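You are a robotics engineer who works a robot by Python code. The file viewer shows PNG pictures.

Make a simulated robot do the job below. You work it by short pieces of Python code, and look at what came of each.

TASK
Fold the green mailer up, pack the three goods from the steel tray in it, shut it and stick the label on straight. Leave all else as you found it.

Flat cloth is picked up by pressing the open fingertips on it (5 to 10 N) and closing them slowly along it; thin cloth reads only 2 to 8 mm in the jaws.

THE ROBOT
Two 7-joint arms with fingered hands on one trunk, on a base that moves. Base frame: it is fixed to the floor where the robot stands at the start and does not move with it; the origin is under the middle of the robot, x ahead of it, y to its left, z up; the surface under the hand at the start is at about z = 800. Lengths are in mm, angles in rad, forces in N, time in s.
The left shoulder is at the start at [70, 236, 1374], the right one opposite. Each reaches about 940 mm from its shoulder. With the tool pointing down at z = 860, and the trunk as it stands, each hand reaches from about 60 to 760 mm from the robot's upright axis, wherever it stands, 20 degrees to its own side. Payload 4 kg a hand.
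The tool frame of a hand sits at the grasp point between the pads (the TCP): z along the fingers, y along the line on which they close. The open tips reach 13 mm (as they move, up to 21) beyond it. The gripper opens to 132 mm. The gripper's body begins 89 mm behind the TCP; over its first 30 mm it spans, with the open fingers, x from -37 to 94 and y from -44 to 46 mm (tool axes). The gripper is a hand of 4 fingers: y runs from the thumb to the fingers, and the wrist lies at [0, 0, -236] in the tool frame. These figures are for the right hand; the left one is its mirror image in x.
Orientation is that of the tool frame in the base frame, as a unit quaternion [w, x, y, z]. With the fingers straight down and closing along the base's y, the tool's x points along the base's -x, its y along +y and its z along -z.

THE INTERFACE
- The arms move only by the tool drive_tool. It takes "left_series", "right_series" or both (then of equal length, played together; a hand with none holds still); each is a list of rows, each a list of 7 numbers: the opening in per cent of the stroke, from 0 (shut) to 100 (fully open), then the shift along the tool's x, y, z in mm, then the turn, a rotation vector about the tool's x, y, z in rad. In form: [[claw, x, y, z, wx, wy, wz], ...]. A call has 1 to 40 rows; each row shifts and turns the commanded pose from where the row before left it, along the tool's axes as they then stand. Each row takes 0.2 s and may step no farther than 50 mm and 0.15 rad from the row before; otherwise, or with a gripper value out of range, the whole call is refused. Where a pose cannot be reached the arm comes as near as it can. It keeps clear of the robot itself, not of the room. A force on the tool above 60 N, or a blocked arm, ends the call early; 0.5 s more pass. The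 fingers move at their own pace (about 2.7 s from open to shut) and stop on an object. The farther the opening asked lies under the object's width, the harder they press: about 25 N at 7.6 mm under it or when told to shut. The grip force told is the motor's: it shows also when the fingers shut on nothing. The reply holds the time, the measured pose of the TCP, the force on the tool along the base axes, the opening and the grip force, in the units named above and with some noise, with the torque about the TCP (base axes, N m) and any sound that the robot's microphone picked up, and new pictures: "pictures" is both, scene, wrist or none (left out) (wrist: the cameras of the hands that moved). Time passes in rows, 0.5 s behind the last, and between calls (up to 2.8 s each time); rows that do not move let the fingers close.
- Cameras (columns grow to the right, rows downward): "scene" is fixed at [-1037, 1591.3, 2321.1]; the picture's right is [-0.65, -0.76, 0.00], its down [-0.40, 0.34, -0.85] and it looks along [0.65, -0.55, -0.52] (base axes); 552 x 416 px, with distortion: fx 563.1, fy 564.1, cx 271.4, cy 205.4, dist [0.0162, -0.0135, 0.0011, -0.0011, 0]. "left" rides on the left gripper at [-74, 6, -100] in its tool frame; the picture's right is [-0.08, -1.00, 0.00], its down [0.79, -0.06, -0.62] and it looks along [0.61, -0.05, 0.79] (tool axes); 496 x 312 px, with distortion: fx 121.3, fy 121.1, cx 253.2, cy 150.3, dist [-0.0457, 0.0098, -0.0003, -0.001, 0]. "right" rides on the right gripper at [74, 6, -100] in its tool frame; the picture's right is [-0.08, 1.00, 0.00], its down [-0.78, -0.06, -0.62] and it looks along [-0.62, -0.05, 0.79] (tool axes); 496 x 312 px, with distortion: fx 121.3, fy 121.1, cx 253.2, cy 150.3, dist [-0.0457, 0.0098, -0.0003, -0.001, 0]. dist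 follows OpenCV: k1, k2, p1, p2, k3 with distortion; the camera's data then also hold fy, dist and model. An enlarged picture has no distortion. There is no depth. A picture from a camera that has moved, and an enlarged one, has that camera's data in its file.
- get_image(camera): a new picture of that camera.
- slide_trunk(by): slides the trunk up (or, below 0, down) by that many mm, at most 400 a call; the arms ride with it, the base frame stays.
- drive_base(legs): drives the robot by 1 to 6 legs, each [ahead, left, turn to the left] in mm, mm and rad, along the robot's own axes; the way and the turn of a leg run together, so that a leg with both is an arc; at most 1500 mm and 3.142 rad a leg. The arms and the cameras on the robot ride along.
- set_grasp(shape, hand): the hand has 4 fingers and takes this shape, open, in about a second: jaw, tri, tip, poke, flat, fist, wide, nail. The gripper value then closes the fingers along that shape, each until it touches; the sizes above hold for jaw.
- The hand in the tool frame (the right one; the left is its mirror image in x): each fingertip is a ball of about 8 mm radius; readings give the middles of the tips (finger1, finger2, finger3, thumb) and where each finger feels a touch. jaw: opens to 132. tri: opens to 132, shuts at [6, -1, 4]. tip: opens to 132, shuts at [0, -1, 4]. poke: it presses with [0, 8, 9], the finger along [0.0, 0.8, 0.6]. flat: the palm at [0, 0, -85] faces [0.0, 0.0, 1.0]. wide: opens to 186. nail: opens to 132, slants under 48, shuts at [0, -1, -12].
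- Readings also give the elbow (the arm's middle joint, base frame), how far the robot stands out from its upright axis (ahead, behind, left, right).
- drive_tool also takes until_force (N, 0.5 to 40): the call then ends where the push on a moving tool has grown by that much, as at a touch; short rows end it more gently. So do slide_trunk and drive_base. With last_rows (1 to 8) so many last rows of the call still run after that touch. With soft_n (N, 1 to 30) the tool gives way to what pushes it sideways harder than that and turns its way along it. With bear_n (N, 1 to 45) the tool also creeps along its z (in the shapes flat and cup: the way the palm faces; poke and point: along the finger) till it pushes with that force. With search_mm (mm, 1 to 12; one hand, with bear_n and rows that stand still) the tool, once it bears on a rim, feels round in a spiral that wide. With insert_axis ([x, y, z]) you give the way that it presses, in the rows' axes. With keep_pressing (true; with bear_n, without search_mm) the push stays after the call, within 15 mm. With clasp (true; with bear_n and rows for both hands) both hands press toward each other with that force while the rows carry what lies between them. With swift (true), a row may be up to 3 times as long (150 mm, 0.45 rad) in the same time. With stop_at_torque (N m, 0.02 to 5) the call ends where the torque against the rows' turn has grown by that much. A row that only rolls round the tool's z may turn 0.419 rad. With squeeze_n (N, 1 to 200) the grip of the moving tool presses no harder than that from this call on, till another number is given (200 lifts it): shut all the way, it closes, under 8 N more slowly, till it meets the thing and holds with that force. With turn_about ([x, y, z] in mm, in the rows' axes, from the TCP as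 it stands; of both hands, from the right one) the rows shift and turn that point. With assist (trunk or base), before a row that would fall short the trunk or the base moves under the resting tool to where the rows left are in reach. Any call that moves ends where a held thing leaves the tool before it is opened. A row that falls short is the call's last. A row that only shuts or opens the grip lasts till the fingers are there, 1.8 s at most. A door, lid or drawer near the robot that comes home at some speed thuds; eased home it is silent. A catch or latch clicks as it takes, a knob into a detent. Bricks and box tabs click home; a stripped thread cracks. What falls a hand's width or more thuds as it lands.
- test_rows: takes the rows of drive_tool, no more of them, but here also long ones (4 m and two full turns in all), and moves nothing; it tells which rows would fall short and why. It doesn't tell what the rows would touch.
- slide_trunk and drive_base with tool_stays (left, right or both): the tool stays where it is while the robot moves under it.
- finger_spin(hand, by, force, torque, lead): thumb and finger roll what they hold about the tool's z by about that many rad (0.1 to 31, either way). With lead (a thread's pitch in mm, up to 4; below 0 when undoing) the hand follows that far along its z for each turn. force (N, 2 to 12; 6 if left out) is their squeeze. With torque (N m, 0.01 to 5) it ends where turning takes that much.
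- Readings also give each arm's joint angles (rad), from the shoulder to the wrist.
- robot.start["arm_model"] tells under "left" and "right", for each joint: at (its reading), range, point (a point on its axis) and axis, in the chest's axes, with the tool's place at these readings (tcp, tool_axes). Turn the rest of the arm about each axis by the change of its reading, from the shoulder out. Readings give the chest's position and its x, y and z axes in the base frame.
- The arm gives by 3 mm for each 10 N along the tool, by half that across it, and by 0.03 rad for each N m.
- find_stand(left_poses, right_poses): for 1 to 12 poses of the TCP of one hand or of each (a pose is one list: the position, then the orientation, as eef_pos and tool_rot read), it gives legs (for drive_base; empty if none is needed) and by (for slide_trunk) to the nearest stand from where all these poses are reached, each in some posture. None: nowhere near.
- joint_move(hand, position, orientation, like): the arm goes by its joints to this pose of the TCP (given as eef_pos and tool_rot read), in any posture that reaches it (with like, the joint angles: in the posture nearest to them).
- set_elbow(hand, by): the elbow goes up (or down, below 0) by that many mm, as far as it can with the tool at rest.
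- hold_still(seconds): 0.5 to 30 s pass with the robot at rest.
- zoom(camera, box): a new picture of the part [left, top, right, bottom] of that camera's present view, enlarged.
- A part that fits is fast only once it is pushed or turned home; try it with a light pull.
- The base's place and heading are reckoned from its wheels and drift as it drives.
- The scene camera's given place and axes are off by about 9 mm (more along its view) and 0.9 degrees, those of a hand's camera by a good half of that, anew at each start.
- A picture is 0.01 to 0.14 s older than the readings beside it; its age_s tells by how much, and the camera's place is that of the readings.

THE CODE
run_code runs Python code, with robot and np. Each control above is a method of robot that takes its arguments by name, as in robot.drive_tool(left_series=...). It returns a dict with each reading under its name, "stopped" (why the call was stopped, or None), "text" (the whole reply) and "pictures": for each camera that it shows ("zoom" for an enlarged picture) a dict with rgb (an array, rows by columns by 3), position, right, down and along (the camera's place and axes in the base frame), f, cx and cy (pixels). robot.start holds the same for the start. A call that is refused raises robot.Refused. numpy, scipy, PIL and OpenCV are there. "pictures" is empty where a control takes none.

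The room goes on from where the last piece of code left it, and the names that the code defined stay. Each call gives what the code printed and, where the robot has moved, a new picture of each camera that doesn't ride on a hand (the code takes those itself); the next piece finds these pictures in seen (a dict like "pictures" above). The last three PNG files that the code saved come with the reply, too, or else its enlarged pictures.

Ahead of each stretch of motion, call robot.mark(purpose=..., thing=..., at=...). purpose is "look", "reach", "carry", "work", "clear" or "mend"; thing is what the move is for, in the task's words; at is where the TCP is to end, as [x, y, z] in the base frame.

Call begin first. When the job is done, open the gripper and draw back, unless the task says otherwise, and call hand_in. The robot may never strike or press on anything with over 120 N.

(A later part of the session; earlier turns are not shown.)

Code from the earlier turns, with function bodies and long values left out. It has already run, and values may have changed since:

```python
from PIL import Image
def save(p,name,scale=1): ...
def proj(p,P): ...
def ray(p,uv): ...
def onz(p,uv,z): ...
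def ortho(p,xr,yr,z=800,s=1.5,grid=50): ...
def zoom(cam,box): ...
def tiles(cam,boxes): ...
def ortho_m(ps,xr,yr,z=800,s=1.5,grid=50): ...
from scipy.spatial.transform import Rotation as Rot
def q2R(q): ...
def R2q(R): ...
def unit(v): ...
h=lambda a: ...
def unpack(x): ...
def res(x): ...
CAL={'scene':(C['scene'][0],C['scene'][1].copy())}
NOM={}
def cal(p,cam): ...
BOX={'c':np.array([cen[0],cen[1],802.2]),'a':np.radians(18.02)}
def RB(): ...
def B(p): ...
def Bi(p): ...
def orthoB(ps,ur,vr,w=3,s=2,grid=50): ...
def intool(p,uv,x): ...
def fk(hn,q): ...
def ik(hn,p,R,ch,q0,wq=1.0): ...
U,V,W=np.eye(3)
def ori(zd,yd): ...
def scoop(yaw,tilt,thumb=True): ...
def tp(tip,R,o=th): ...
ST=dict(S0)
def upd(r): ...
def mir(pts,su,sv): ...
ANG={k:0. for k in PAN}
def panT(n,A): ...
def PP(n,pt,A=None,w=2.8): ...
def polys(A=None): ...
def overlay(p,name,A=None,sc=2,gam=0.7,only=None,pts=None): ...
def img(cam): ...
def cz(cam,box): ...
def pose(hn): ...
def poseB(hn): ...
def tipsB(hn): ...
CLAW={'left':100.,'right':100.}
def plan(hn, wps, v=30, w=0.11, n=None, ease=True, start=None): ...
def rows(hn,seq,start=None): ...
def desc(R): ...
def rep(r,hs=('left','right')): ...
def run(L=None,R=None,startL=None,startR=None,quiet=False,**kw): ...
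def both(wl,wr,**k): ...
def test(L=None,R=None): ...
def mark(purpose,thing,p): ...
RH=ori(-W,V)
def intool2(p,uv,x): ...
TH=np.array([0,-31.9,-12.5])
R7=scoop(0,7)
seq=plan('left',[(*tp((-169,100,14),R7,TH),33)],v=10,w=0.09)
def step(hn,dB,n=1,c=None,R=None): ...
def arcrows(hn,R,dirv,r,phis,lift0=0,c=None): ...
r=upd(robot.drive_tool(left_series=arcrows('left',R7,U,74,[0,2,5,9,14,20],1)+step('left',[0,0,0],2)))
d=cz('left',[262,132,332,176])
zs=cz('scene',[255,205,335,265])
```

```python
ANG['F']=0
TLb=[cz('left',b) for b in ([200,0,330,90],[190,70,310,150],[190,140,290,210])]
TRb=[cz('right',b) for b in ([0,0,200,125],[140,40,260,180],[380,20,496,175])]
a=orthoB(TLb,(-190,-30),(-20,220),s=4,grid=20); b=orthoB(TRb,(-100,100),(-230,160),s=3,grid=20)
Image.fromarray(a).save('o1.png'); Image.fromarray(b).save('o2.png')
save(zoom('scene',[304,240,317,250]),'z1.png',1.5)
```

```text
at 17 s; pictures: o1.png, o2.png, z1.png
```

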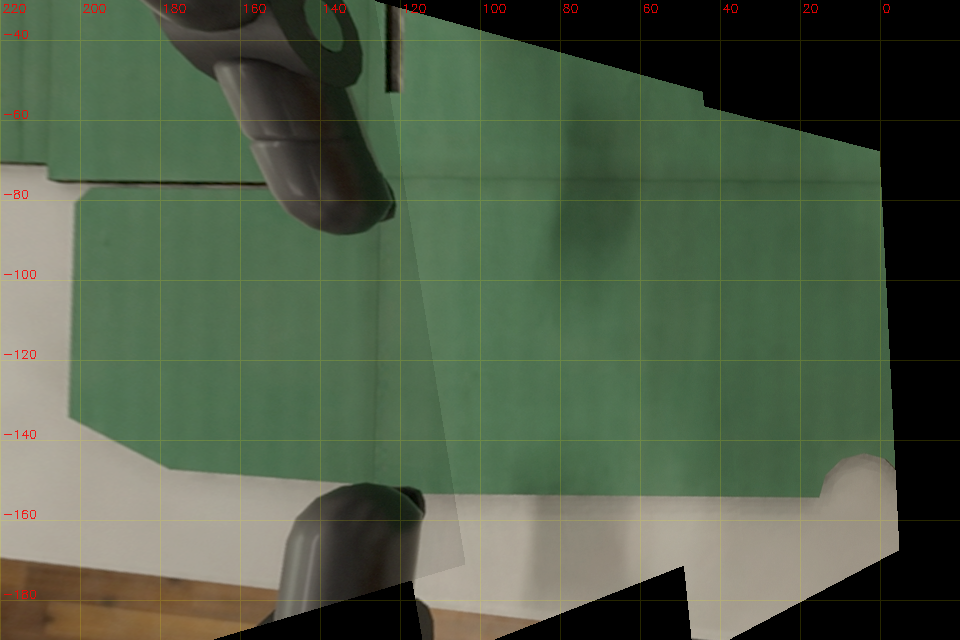

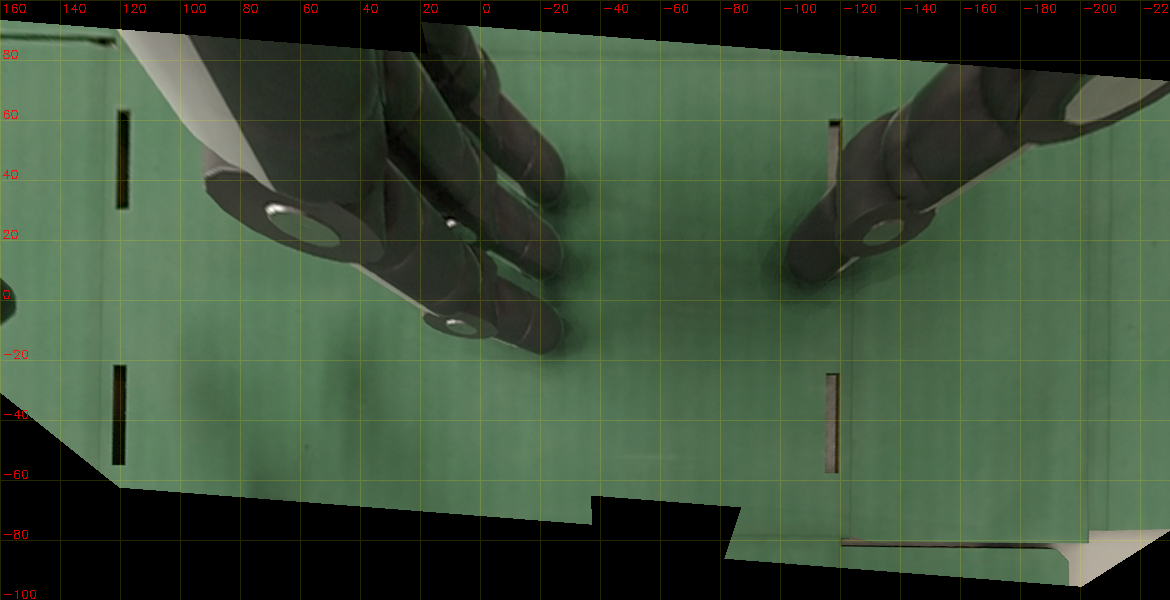

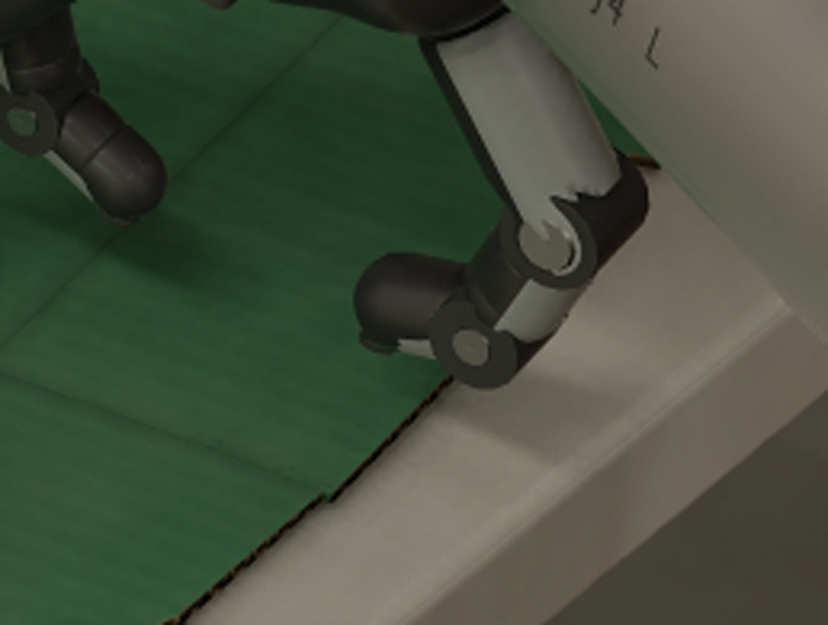

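```python
def shiftbox(du,dv,da):
    BOX['c']=B([du,dv,0]); BOX['a']+=np.radians(da)
shiftbox(2.6,1.8,-0.65)
r=upd(robot.drive_tool(right_series=[[50,0,0,0,0,0,0]]*3,bear_n=26,keep_pressing=True)); rep(r,['right'])
R18=scoop(0,18)
mark('mend','green mailer, front wall edge',tp((-168,45,10),R18,TH)[0])
seq=plan('left',[(*tp((-168,55,22),R18,TH),33),(*tp((-169,45,12.5),R18,TH),33)],v=14,w=0.09)
r=run(seq); print(tipsB('left'))
r=upd(robot.drive_tool(left_series=step('left',[0,0,0],6),bear_n=2)); rep(r,['left']); print(tipsB('left'),ST['left_fingertips'])
d=cz('left',[262,132,332,176]); overlay(d,'z2.png',gam=.6)
```

```text
t 17.7 stopped None
  right [  9.1 -66.   16. ] z[ 0.    0.01 -1.  ] y[-0.01  1.    0.01] F [-2.6 -2.1 27.9] T [ 0.49  0.16 -0.02] open 66.1 q [ 0.33 -0.14 -0.29  1.28 -0.38 -1.64 -1.07]
   left_mean force : [0.11, -0.07, -0.21]
   right_mean force : [-1.65, -2.11, 24.12]
   right_still pressing with : 26
   right_touch : [[24.0, 41.9, 14.3], [1.6, 41.4, 15.2], [-21.9, 42.1, 14.4], [0.7, -48.9, 13.0]]
   right joints allow a turn about the tool's z of : [1.222, -4.189]
t 19.4 stopped None
  left [-131.2   45.     9.6] z[ 0.31 -0.   -0.95] y[0.95 0.   0.31] F [-0.7 -0.5 -0.1] T [-0.   -0.01  0.  ] open 41.8 q [ 0.1   0.36 -0.91  1.9  -0.5  -1.53  1.63]
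  right [  9.7 -67.5  15.3] z[-0.  0. -1.] y[-0.01  1.    0.  ] F [-2.5 -1.  26.1] T [0.14 0.19 0.01] open 67.1 q [ 0.33 -0.14 -0.29  1.28 -0.38 -1.64 -1.07]
   right_still pressing with : 26
   right_touch : [[23.0, 43.2, 14.4], [0.5, 42.0, 13.7], [-22.9, 42.9, 13.9], [-0.6, -49.0, 14.7]]
   left joints allow a turn about the tool's z of : [5.411, -2.967]
[[ -38.08   22.43   51.25]
 [-106.11   46.22   29.02]
 [ -41.02   68.52   46.92]
 [-163.35   44.85   12.3 ]]
t 21.1 stopped None
  left [-131.6   44.6    8.3] z[ 0.3   0.   -0.95] y[0.95 0.01 0.3 ] F [-0.5  1.   3.4] T [-0.    0.2  -0.02] open 41.8 q [ 0.1   0.36 -0.9   1.89 -0.5  -1.52  1.63]
   left_mean force : [-0.28, 0.22, 0.96]
   left_touch : [None, None, None, [-0.3, -53.3, -8.1]]
   right_mean force : [-1.65, -1.23, 25.19]
   right_still pressing with : 26
   right_touch : [[22.8, 41.4, 13.8], [0.0, 40.9, 14.2], [-23.2, 43.2, 14.5], [0.0, -46.4, 13.0]]
   left joints allow a turn about the tool's z of : [5.411, -2.967]
[[ -38.13   22.27   49.42]
 [-106.35   45.87   27.58]
 [ -41.23   68.35   45.13]
 [-163.67   44.34   11.18]] [[-22.9, 101.4, -10.8], [1.1, 29.9, -10.7], [23.2, 97.4, -7.6], [-0.1, -29.7, -12.5]]
at 21 s; pictures: scene, z2.png
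```

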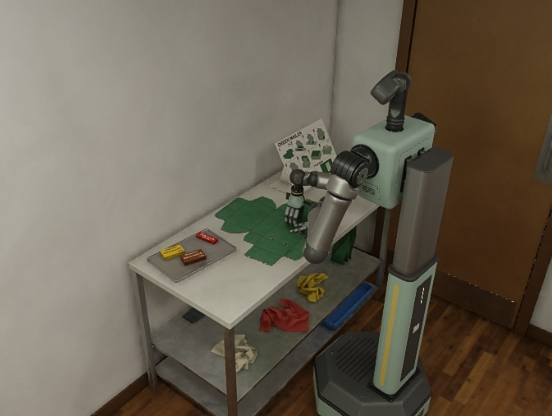

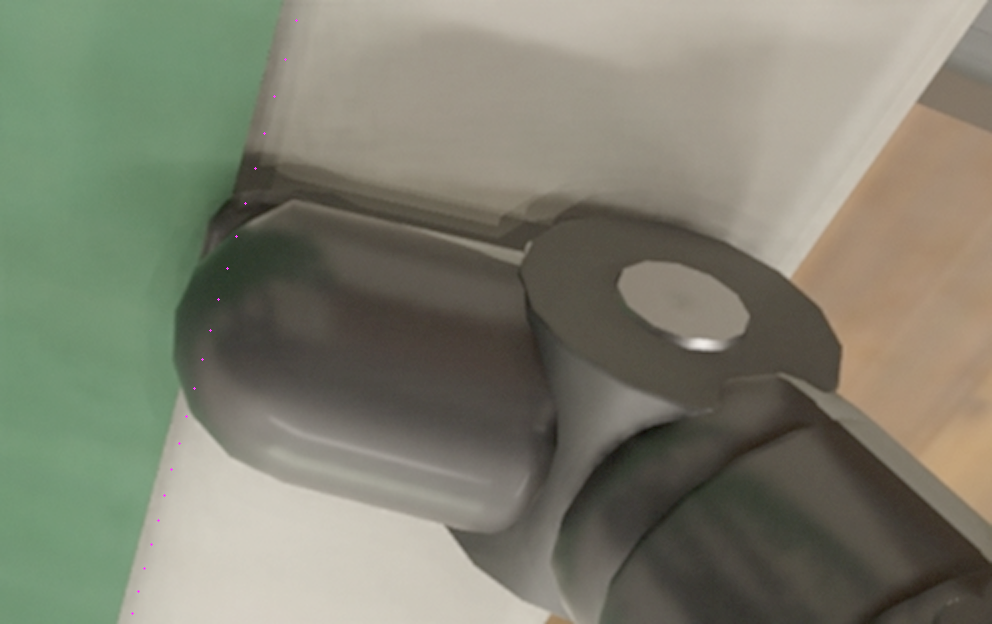

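```python
e1=cz('right',[165,120,235,178]); e2=cz('right',[275,95,350,160])
im=np.vstack([e1['rgb'],e2['rgb']]); im=(255*(im/255.)**0.55).astype(np.uint8); Image.fromarray(im).resize((992,1248),Image.LANCZOS).save('z2.png')
e3=cz('left',[155,135,240,185]); im=(255*(e3['rgb']/255.)**0.55).astype(np.uint8); Image.fromarray(im).resize((992,624),Image.LANCZOS).save('z3.png')
zs=cz('scene',[270,205,330,255]); overlay(zs,'z1.png',only=[])
print(ST['right_fingertips'])
```

```text
[[23.6, 40.9, 5.0], [-0.3, 39.9, 5.1], [-23.0, 41.1, 4.8], [0.1, -41.3, 3.2]]
at 21 s; pictures: z2.png, z3.png, z1.png
```

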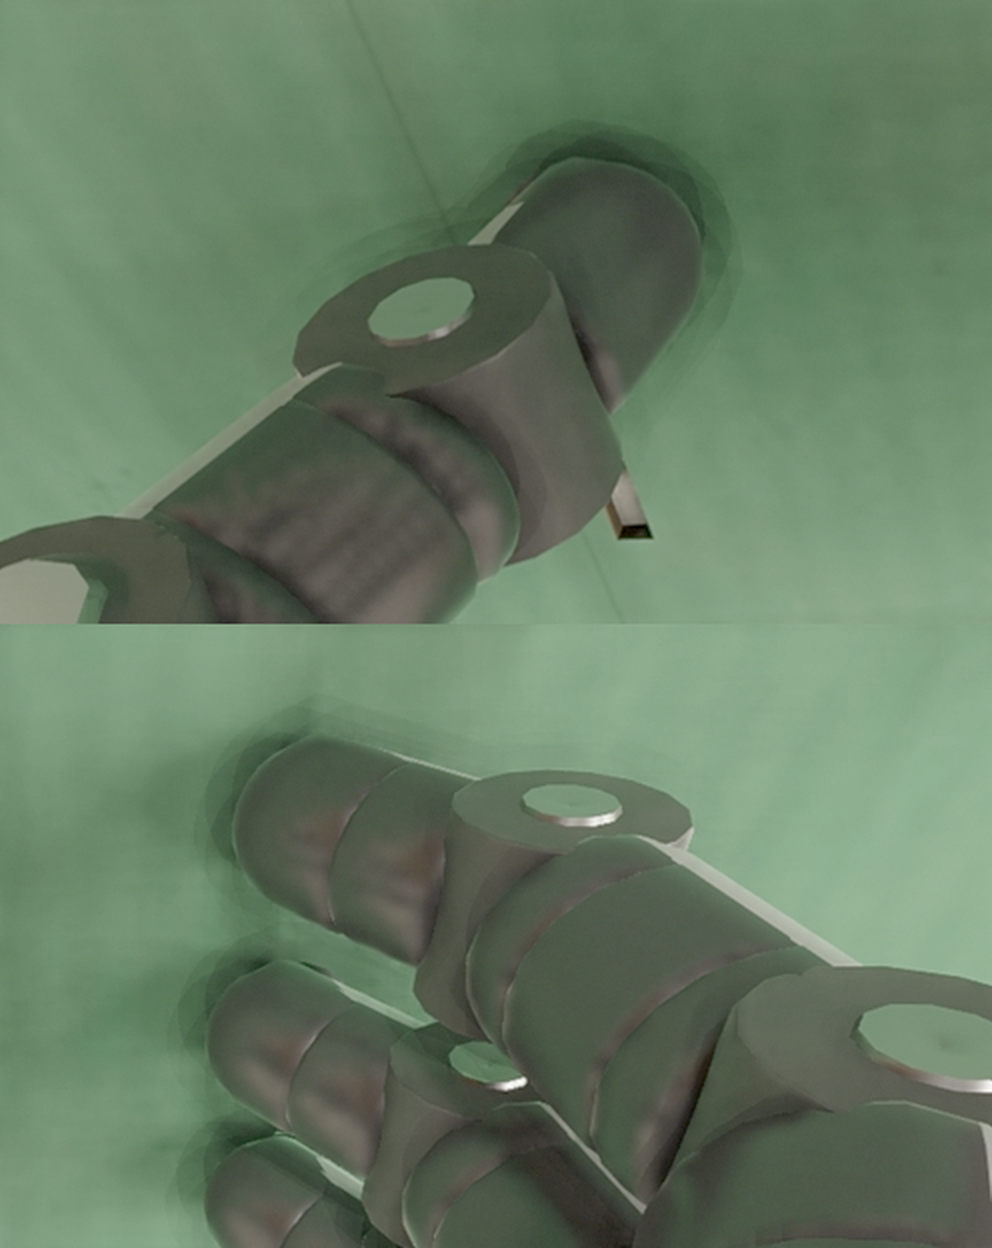

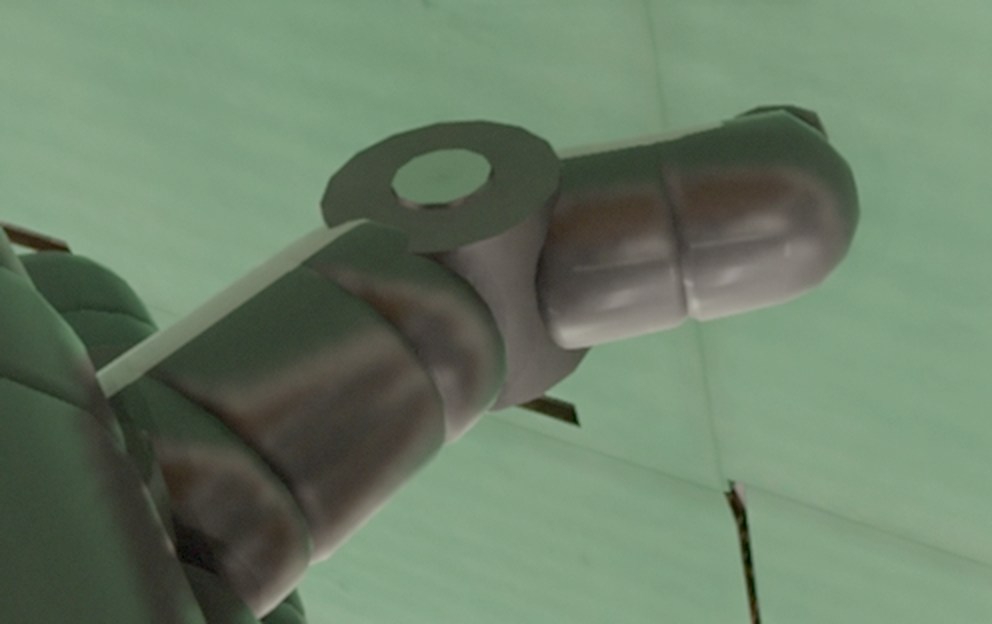

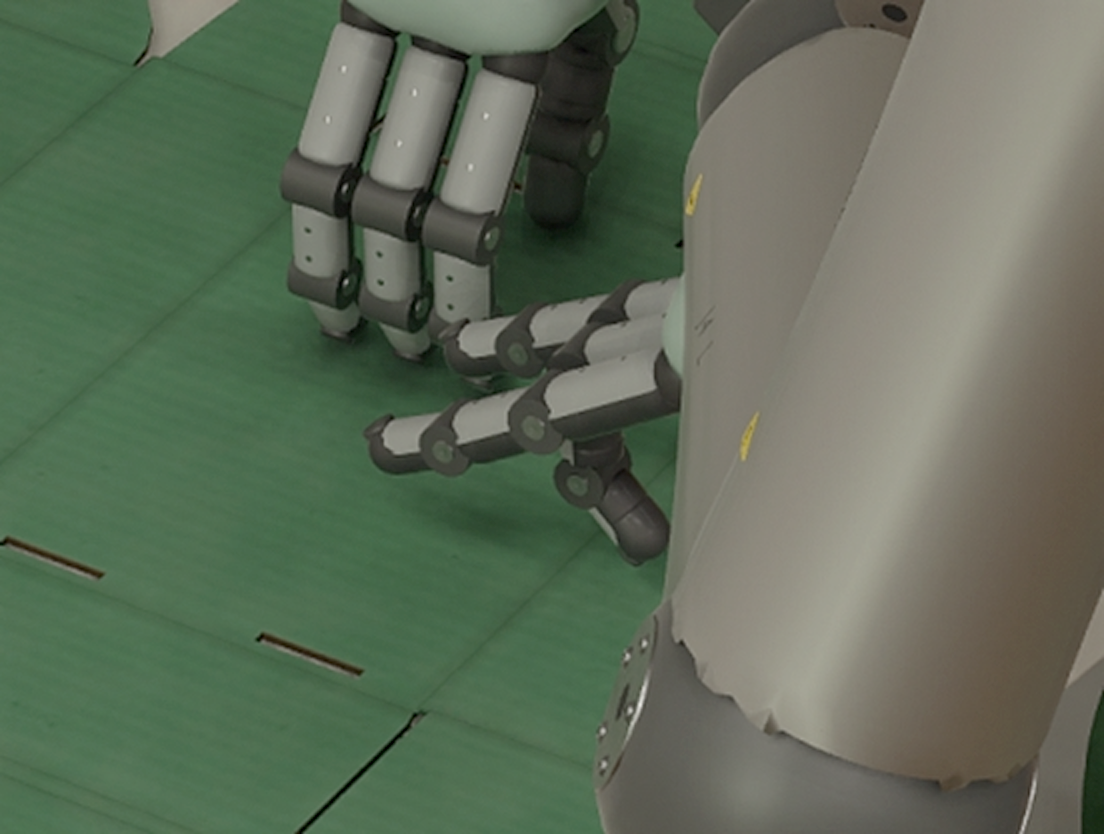

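```python
def intoolH(hn,p,uv,x):
    A=np.stack([p['right'],p['down'],p['along']],1); Rt=A@np.linalg.inv(CAL[hn][0]@NOM[hn])
    o=np.array([74 if hn=='right' else -74,6,-100.])+CAL[hn][1]; dd=np.linalg.inv(Rt)@ray(p,(uv[0]/2,uv[1]/2)); return o+dd*(x-o[0])/dd[0]
print('R thumb DIP',intoolH('right',e1,(421,311),12),'tip',intoolH('right',e1,(608,252),0))
print('R f1 DIP',intoolH('right',e2,(572,180),34),'tip',intoolH('right',e2,(332,210),23))
print('L f2 DIP',intoolH('left',e3,(441,177),-11),'tip',intoolH('left',e3,(768,205),0),'nail',intoolH('left',e3,(825,130),-1),intoolH('left',e3,(785,106),-4))
print('L th DIP',intoolH('left',d,(683,300),-12),'tip',intoolH('left',d,(308,335),0),'nail',intoolH('left',d,(210,225),-1),intoolH('left',d,(260,191),-4))
```

```text
R thumb DIP [ 12.   -45.24 -20.09] tip [  0.   -41.37   4.32]
R f1 DIP [ 34.    52.09 -18.44] tip [23.   42.9   4.27]
L f2 DIP [-11.    47.76 -27.74] tip [  0.    29.52 -15.08] nail [-1.   26.57 -5.74] [-4.   29.5  -6.85]
L th DIP [-12.   -47.08 -25.47] tip [  0.   -29.43 -16.4 ] nail [ -1.   -24.24  -6.02] [ -4.   -27.25  -5.68]
at 21 s; pictures: none, as the robot has not moved
```

```python
TH=np.array([0,-30.5,-12.3]); R13=scoop(0,13)
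seq=plan('left',[(*tp((-169,45,10.5),R13,TH),33)],v=4,w=0.04,ease=False)
r=run(seq,quiet=True)
r=upd(robot.drive_tool(left_series=step('left',[0,0,0],5),bear_n=2)); rep(r,['left']); print(tipsB('left')[3],ST['left_fingertips'][3])
r=upd(robot.drive_tool(left_series=step('left',[11,0,0],5,R=R13)+step('left',[0,0,0],2))); rep(r); print(tipsB('left')[3],ST['left_fingertips'][3])
d=cz('left',[262,132,332,176]); overlay(d,'z2.png',gam=.6)
```

```text
t 23.7 stopped None
  left [-135.    46.2    2.8] z[ 0.22  0.   -0.97] y[0.97 0.   0.22] F [-0.5 -0.   2.3] T [0.02 0.14 0.03] open 42.5 q [ 0.    0.26 -0.72  1.86 -0.55 -1.55  1.5 ]
   left_mean force : [-0.02, -0.53, 1.74]
   left_touch : [None, None, None, [0.5, -33.8, -3.1]]
   right_mean force : [-3.69, 1.41, 25.1]
   right_still pressing with : 26
   right_touch : [[24.1, 41.3, 13.8], [0.8, 42.8, 14.0], [-22.0, 42.5, 13.8], [1.1, -47.0, 13.6]]
   left joints allow a turn about the tool's z of : [5.236, -3.142]
[-167.67   46.56    8.54] [0.5, -30.6, -12.9]
t 25.6 stopped None
  left [-127.    46.1    4.1] z[ 0.22  0.   -0.98] y[ 0.98 -0.    0.22] F [-10.8   1.8   6. ] T [ 0.    0.25 -0.05] open 46.7 q [ 0.    0.23 -0.69  1.84 -0.56 -1.55  1.46]
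  right [ 10.3 -63.4  16.5] z[ 0.01  0.01 -1.  ] y[-0.01  1.    0.01] F [ 1.1  2.2 24.8] T [ 0.38  0.17 -0.03] open 65.8 q [ 0.33 -0.14 -0.29  1.28 -0.38 -1.64 -1.07]
   left_mean force : [-8.45, -1.23, 5.33]
   left_touch : [None, None, None, [-0.6, -30.4, -2.5]]
   right_mean force : [-0.97, 2.35, 24.59]
   right_still pressing with : 26
   right_touch : [[23.9, 40.8, 14.0], [1.0, 43.1, 13.8], [-20.9, 41.8, 14.0], [1.4, -48.3, 13.5]]
   left joints allow a turn about the tool's z of : [5.236, -3.142]
[-162.91   46.87    7.77] [0.7, -34.2, -11.5]
at 26 s; pictures: scene, z2.png
```

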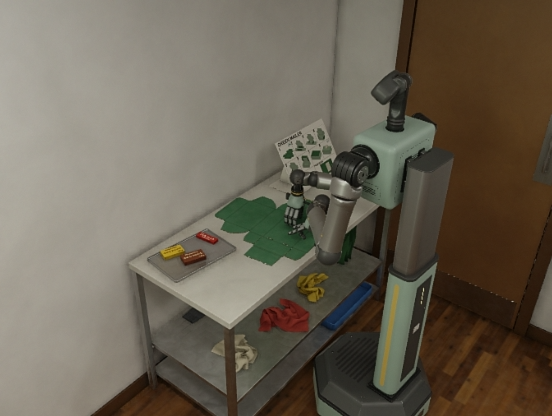

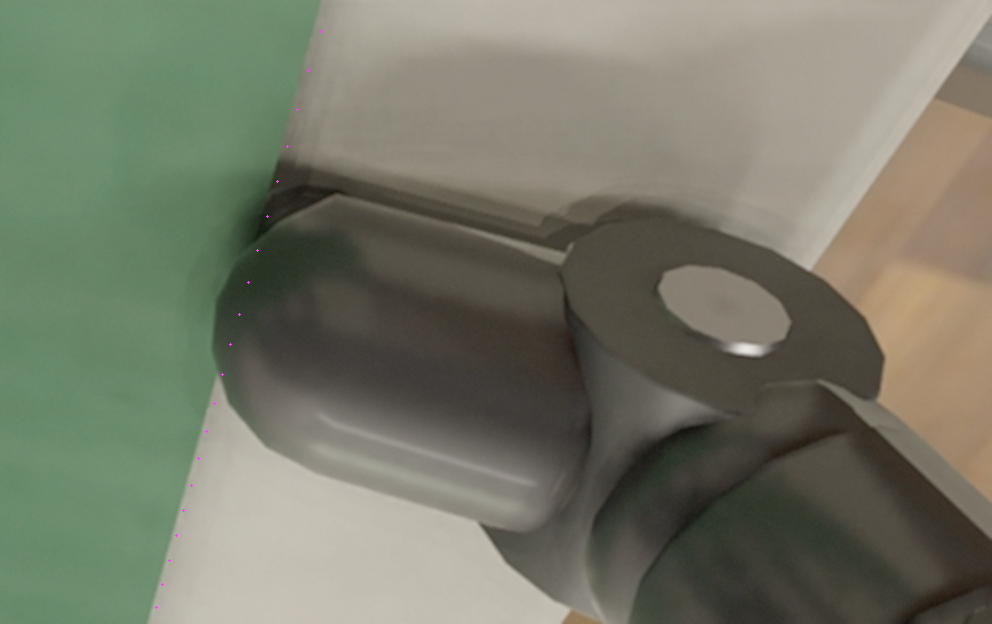

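```python
mark('work','green mailer, front wall',poseB('left')[0]+[0,0,5])
def lookL(name='z2.png'):
    d=cz('left',[262,132,332,176]); return overlay(d,name,gam=.6)
r=upd(robot.drive_tool(left_series=step('left',[0,0,4.5],3,R=R13)+step('left',[0,0,0],2))); rep(r,['left']); print(tipsB('left')[3],ST['left_fingertips'][3])
lookL(); zs=cz('scene',[275,235,310,262]); overlay(zs,'z1.png',only=['F','eFL'])
```

```text
t 27.1 stopped None
  left [-127.1   45.6    5.7] z[ 0.22  0.   -0.97] y[ 0.97 -0.    0.22] F [-8.9  1.7 -0.7] T [ 0.    0.04 -0.08] open 46.7 q [ 0.    0.24 -0.69  1.85 -0.56 -1.56  1.46]
   left_mean force : [-9.26, -1.51, -0.61]
   left_touch : [None, None, None, [-3.1, -26.3, -1.7]]
   right_mean force : [0.87, 1.05, 26.94]
   right_still pressing with : 26
   right_touch : [[24.4, 41.6, 14.6], [1.2, 42.6, 14.2], None, [2.2, -47.9, 12.5]]
   left joints allow a turn about the tool's z of : [5.236, -3.142]
[-161.2    44.94    9.55] [-0.7, -32.4, -11.4]
at 27 s; pictures: scene, z2.png, z1.png
```

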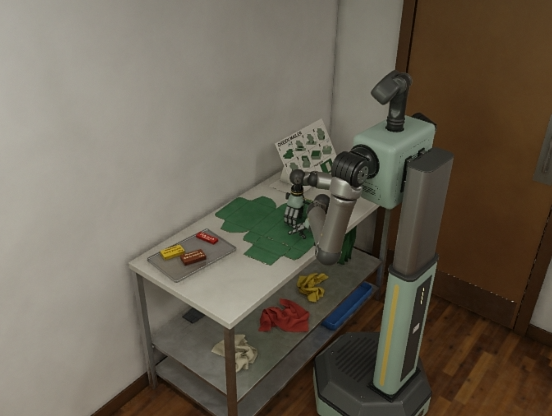

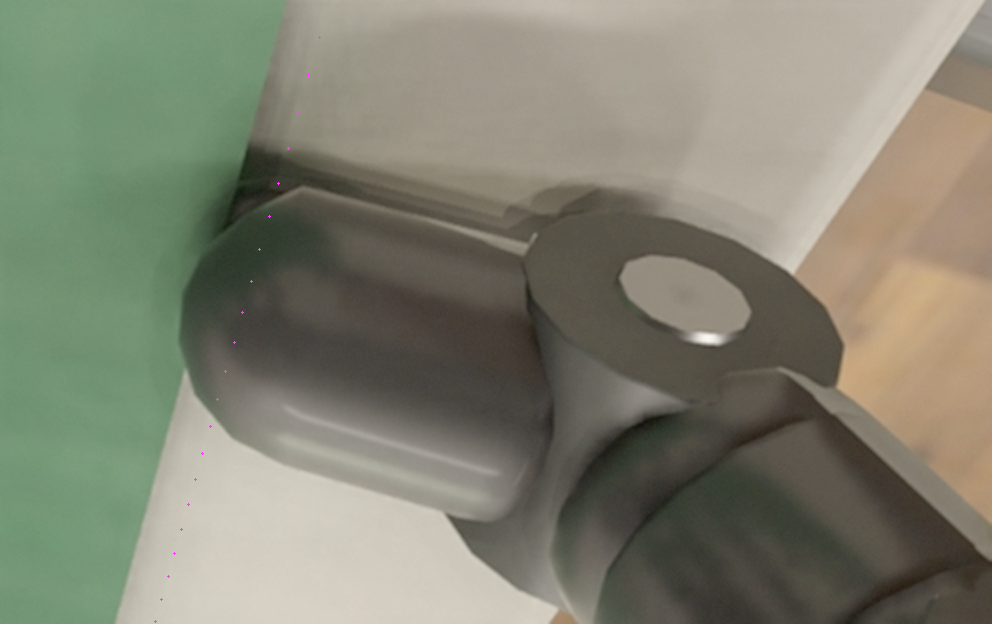

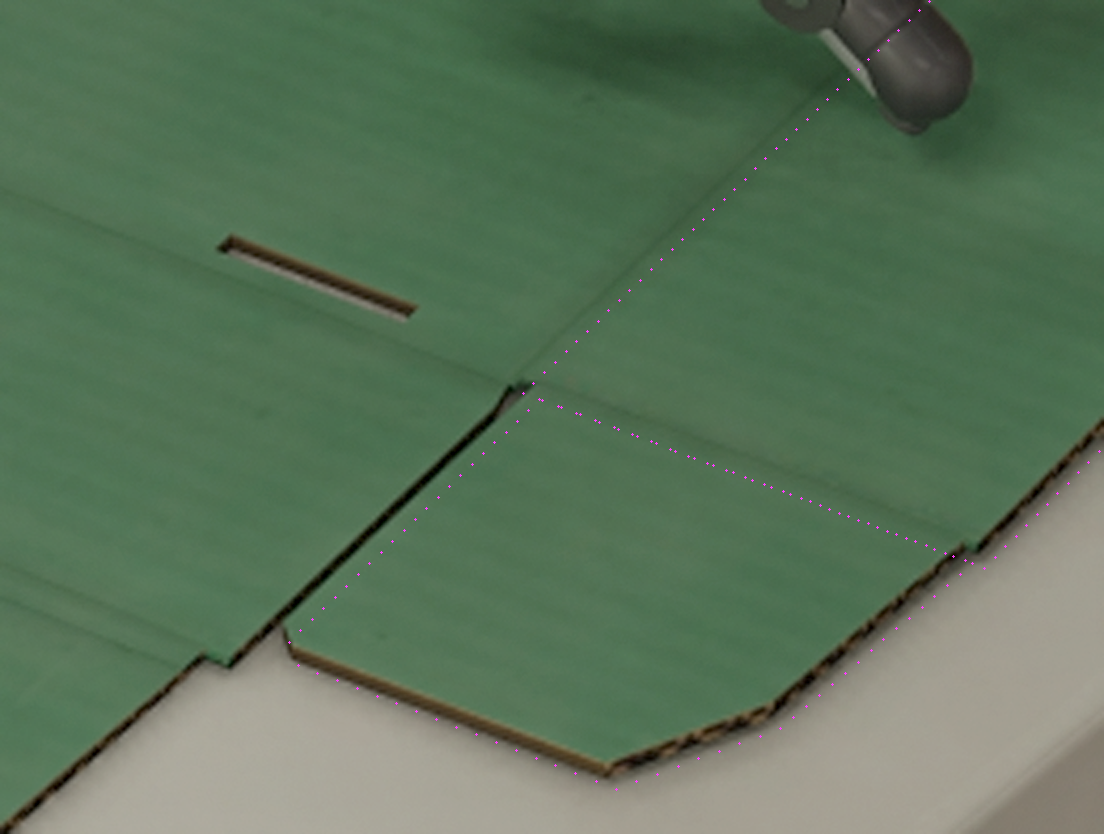

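```python
r=upd(robot.drive_tool(left_series=arcrows('left',R13,U,76,[1,3,6,10,15,20,25])+step('left',[0,0,0],2))); rep(r); print(tipsB('left')[3],ST['left_fingertips'][3])
ANG['F']=25
lookL(); zs=cz('scene',[255,205,335,265]); overlay(zs,'z1.png',only=['F','eFL','eFR','base'])
```

```text
t 28.8 stopped None
  left [-116.9   46.4   36.9] z[ 0.23  0.   -0.97] y[0.97 0.   0.23] F [ 0.1 -0.3  0.8] T [-0.02  0.03 -0.02] open 41.4 q [-0.03  0.17 -0.6   1.92 -0.57 -1.65  1.38]
  right [ 10.2 -65.1  16.2] z[ 0.  0. -1.] y[-0.01  1.    0.  ] F [ 0.  -0.5 25.5] T [ 0.3   0.18 -0.12] open 66.9 q [ 0.33 -0.14 -0.3   1.28 -0.37 -1.64 -1.07]
   left_mean force : [-0.43, 0.0, 0.38]
   right_mean force : [-0.47, -0.38, 26.64]
   right_still pressing with : 26
   right_touch : [[24.2, 42.0, 14.0], [0.7, 42.4, 14.2], None, [1.2, -48.0, 13.6]]
   left joints allow a turn about the tool's z of : [4.887, -2.793]
[-150.06   46.21   42.33] [-0.1, -31.1, -12.8]
at 29 s; pictures: scene, z2.png, z1.png
```

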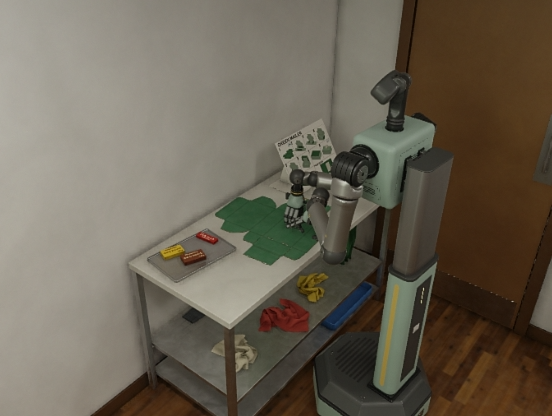

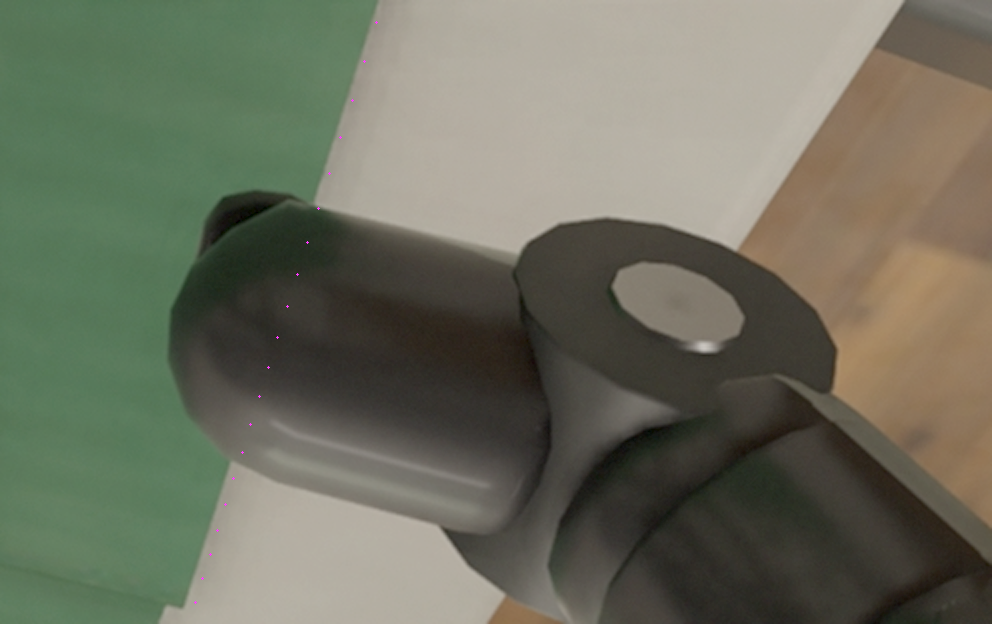

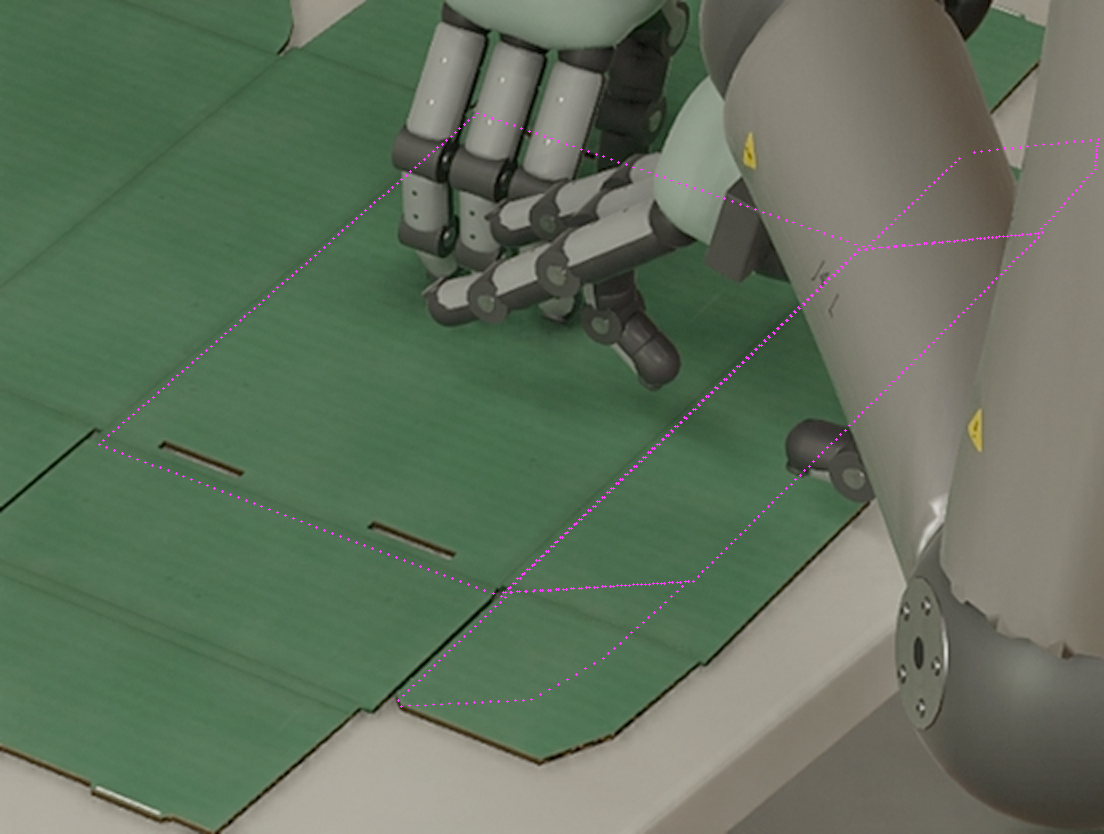

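```python
ANG['F']=0
# table edge from the first frame
a0=np.radians(18.02); c0=np.array([590.68,100.68]); TE=c0+(-194.3)*np.array([np.cos(a0),np.sin(a0)]); TA=np.radians(11.6); TN=np.array([np.cos(TA),np.sin(TA)]); TT=np.array([-TN[1],TN[0]])
def edge_u(v=0):
    p=B([0,v,0])[:2]; return -((p-TE)@TN)/(RB()[:2,0]@TN)
shiftbox(1.5,0,-0.3)
print('edge u',edge_u(-120),edge_u(),edge_u(120))
def drag_plan(hn,newc,newa,v=12):
    p,R=poseB(hn); Rz=Rot.from_euler('z',newa-BOX['a']).as_matrix(); d=Bi([newc[0],newc[1],BOX['c'][2]])
    return plan(hn,[(d+Rz@p,Rz@R,None)],v=v,w=0.03)
newc=BOX['c'][:2]-TN*((BOX['c'][:2]-TE)@TN-120)
seq=drag_plan('right',newc,TA); print(len(seq),seq[-1][0])
mark('work','green mailer, slide it to the table edge',seq[-1][0])
seq=[(poseB('right')[0],poseB('right')[1],50)]*2+seq
r=run(R=seq,bear_n=14,keep_pressing=True)
BOX['c'][:2]=newc; BOX['a']=TA
print(poseB('right')[0],poseB('left')[0])
L1=img('left'); R1=img('right')
Image.fromarray(np.vstack([overlay(R1,None),overlay(L1,None)])).save('o1.png')
```

```text
edge u -209.34988969512744 -197.85861512389997 -186.36734055267252
9 [-73.78 -58.31  16.2 ]
t 31.5 stopped None
  left [-118.    44.8   36.7] z[ 0.22  0.   -0.97] y[0.97 0.01 0.22] F [-0.6  0.2  0.1] T [-0.    0.02 -0.01] open 41.4 q [-0.03  0.17 -0.6   1.92 -0.57 -1.65  1.38]
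  right [-73.2 -60.4  16.3] z[ 0.01  0.   -1.  ] y[0.08 1.   0.  ] F [ 3.7 -0.5 16. ] T [0.17 0.1  0.06] open 61.0 q [ 0.09 -0.09 -0.35  1.6  -0.36 -1.71 -0.96]
   right_still pressing with : 14
   right_touch : [[24.4, 38.5, 14.2], [1.6, 39.4, 13.4], [-21.4, 40.2, 13.9], [2.6, -44.5, 14.1]]
   right joints allow a turn about the tool's z of : [2.618, -1.222]
[  9.86 -67.13  16.3 ] [-44.76  33.31  36.7 ]
at 32 s; pictures: scene, o1.png
```

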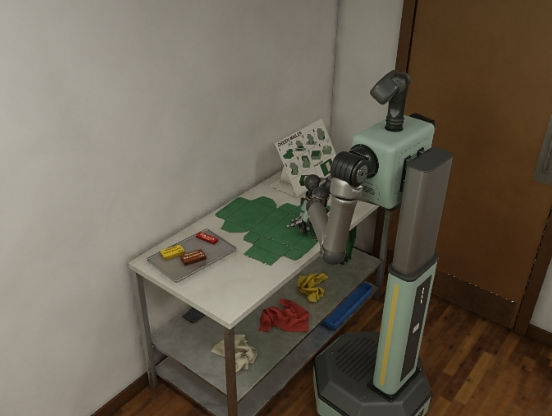

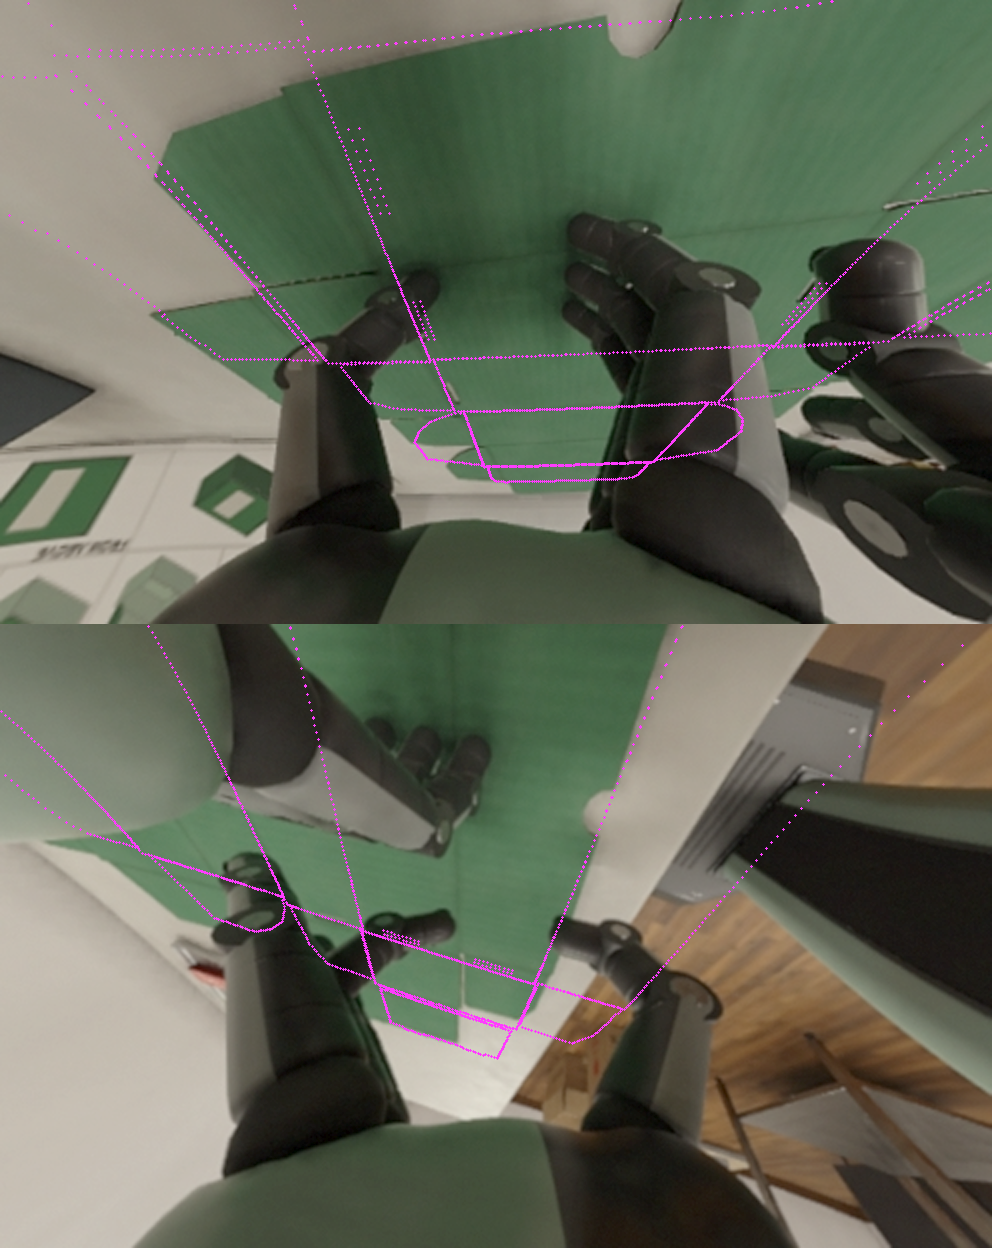

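```python
BOX['c'][:2]=c0; BOX['a']=a0; shiftbox(2.6,1.8,-0.65); shiftbox(1.5,0,-0.3)
print(poseB('left')[0],poseB('right')[0])
pR,RR=poseB('right')
wl=[((-112,95,62),R13,33),((-70,200,105),scoop(-30,22),60)]
wr=[(pR+[0,0,12],RR,60),((-50,-65,30),RH,100)]
Ls,Rs=both(wl,wr,v=28); print(len(Ls)); test(Ls,Rs)
mark('mend','green mailer, hold its floor with the pads',[-50,-65,16])
r=run(Ls,Rs)
r=upd(robot.set_grasp(shape='jaw',hand='left')); CLAW['left']=100
TRb=[cz('right',b) for b in ([0,0,250,157],[246,0,496,157],[100,100,396,250])]
Image.fromarray(orthoB(TRb,(-170,200),(-300,300),s=2,grid=20)).save('o2.png')
overlay(cz('scene',[205,185,345,285]),'z1.png')
```

```text
[-117.99   44.76   36.7 ] [-73.19 -60.42  16.3 ]
10
TEST: every row is in reach
left fingertips at the last pose, as now bent (base frame): [[551.0, 231.0, 956.0], [491.0, 269.0, 929.0], [558.0, 277.0, 952.0], [435.0, 282.0, 908.0]]
right fingertips at the last pose, as now bent (base frame): [[528.0, 57.0, 818.0], [550.0, 63.0, 818.0], [572.0, 70.0, 818.0], [573.0, -11.0, 820.0]]
t 36.1 stopped None
  left [-69.7 199.5 104.7] z[ 0.32 -0.19 -0.93] y[ 0.8  -0.47  0.37] F [ 0.9  0.1 -0.1] T [-0.01  0.01  0.01] open 77.4 q [-0.33 -0.17  0.    2.26  0.39 -1.57 -0.83]
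  right [-53.6 -64.2  22.4] z[-0.01 -0.01 -1.  ] y[ 0.    1.   -0.01] F [-0.2 -0.7 -0.7] T [-0.02  0.02  0.03] open 132.1 q [ 0.15 -0.11 -0.32  1.54 -0.39 -1.74 -1.03]
   left joints allow a turn about the tool's z of : [0.0, -4.189]
   right joints allow a turn about the tool's z of : [5.236, -0.524]
at 37 s; pictures: scene, o2.png, z1.png
```

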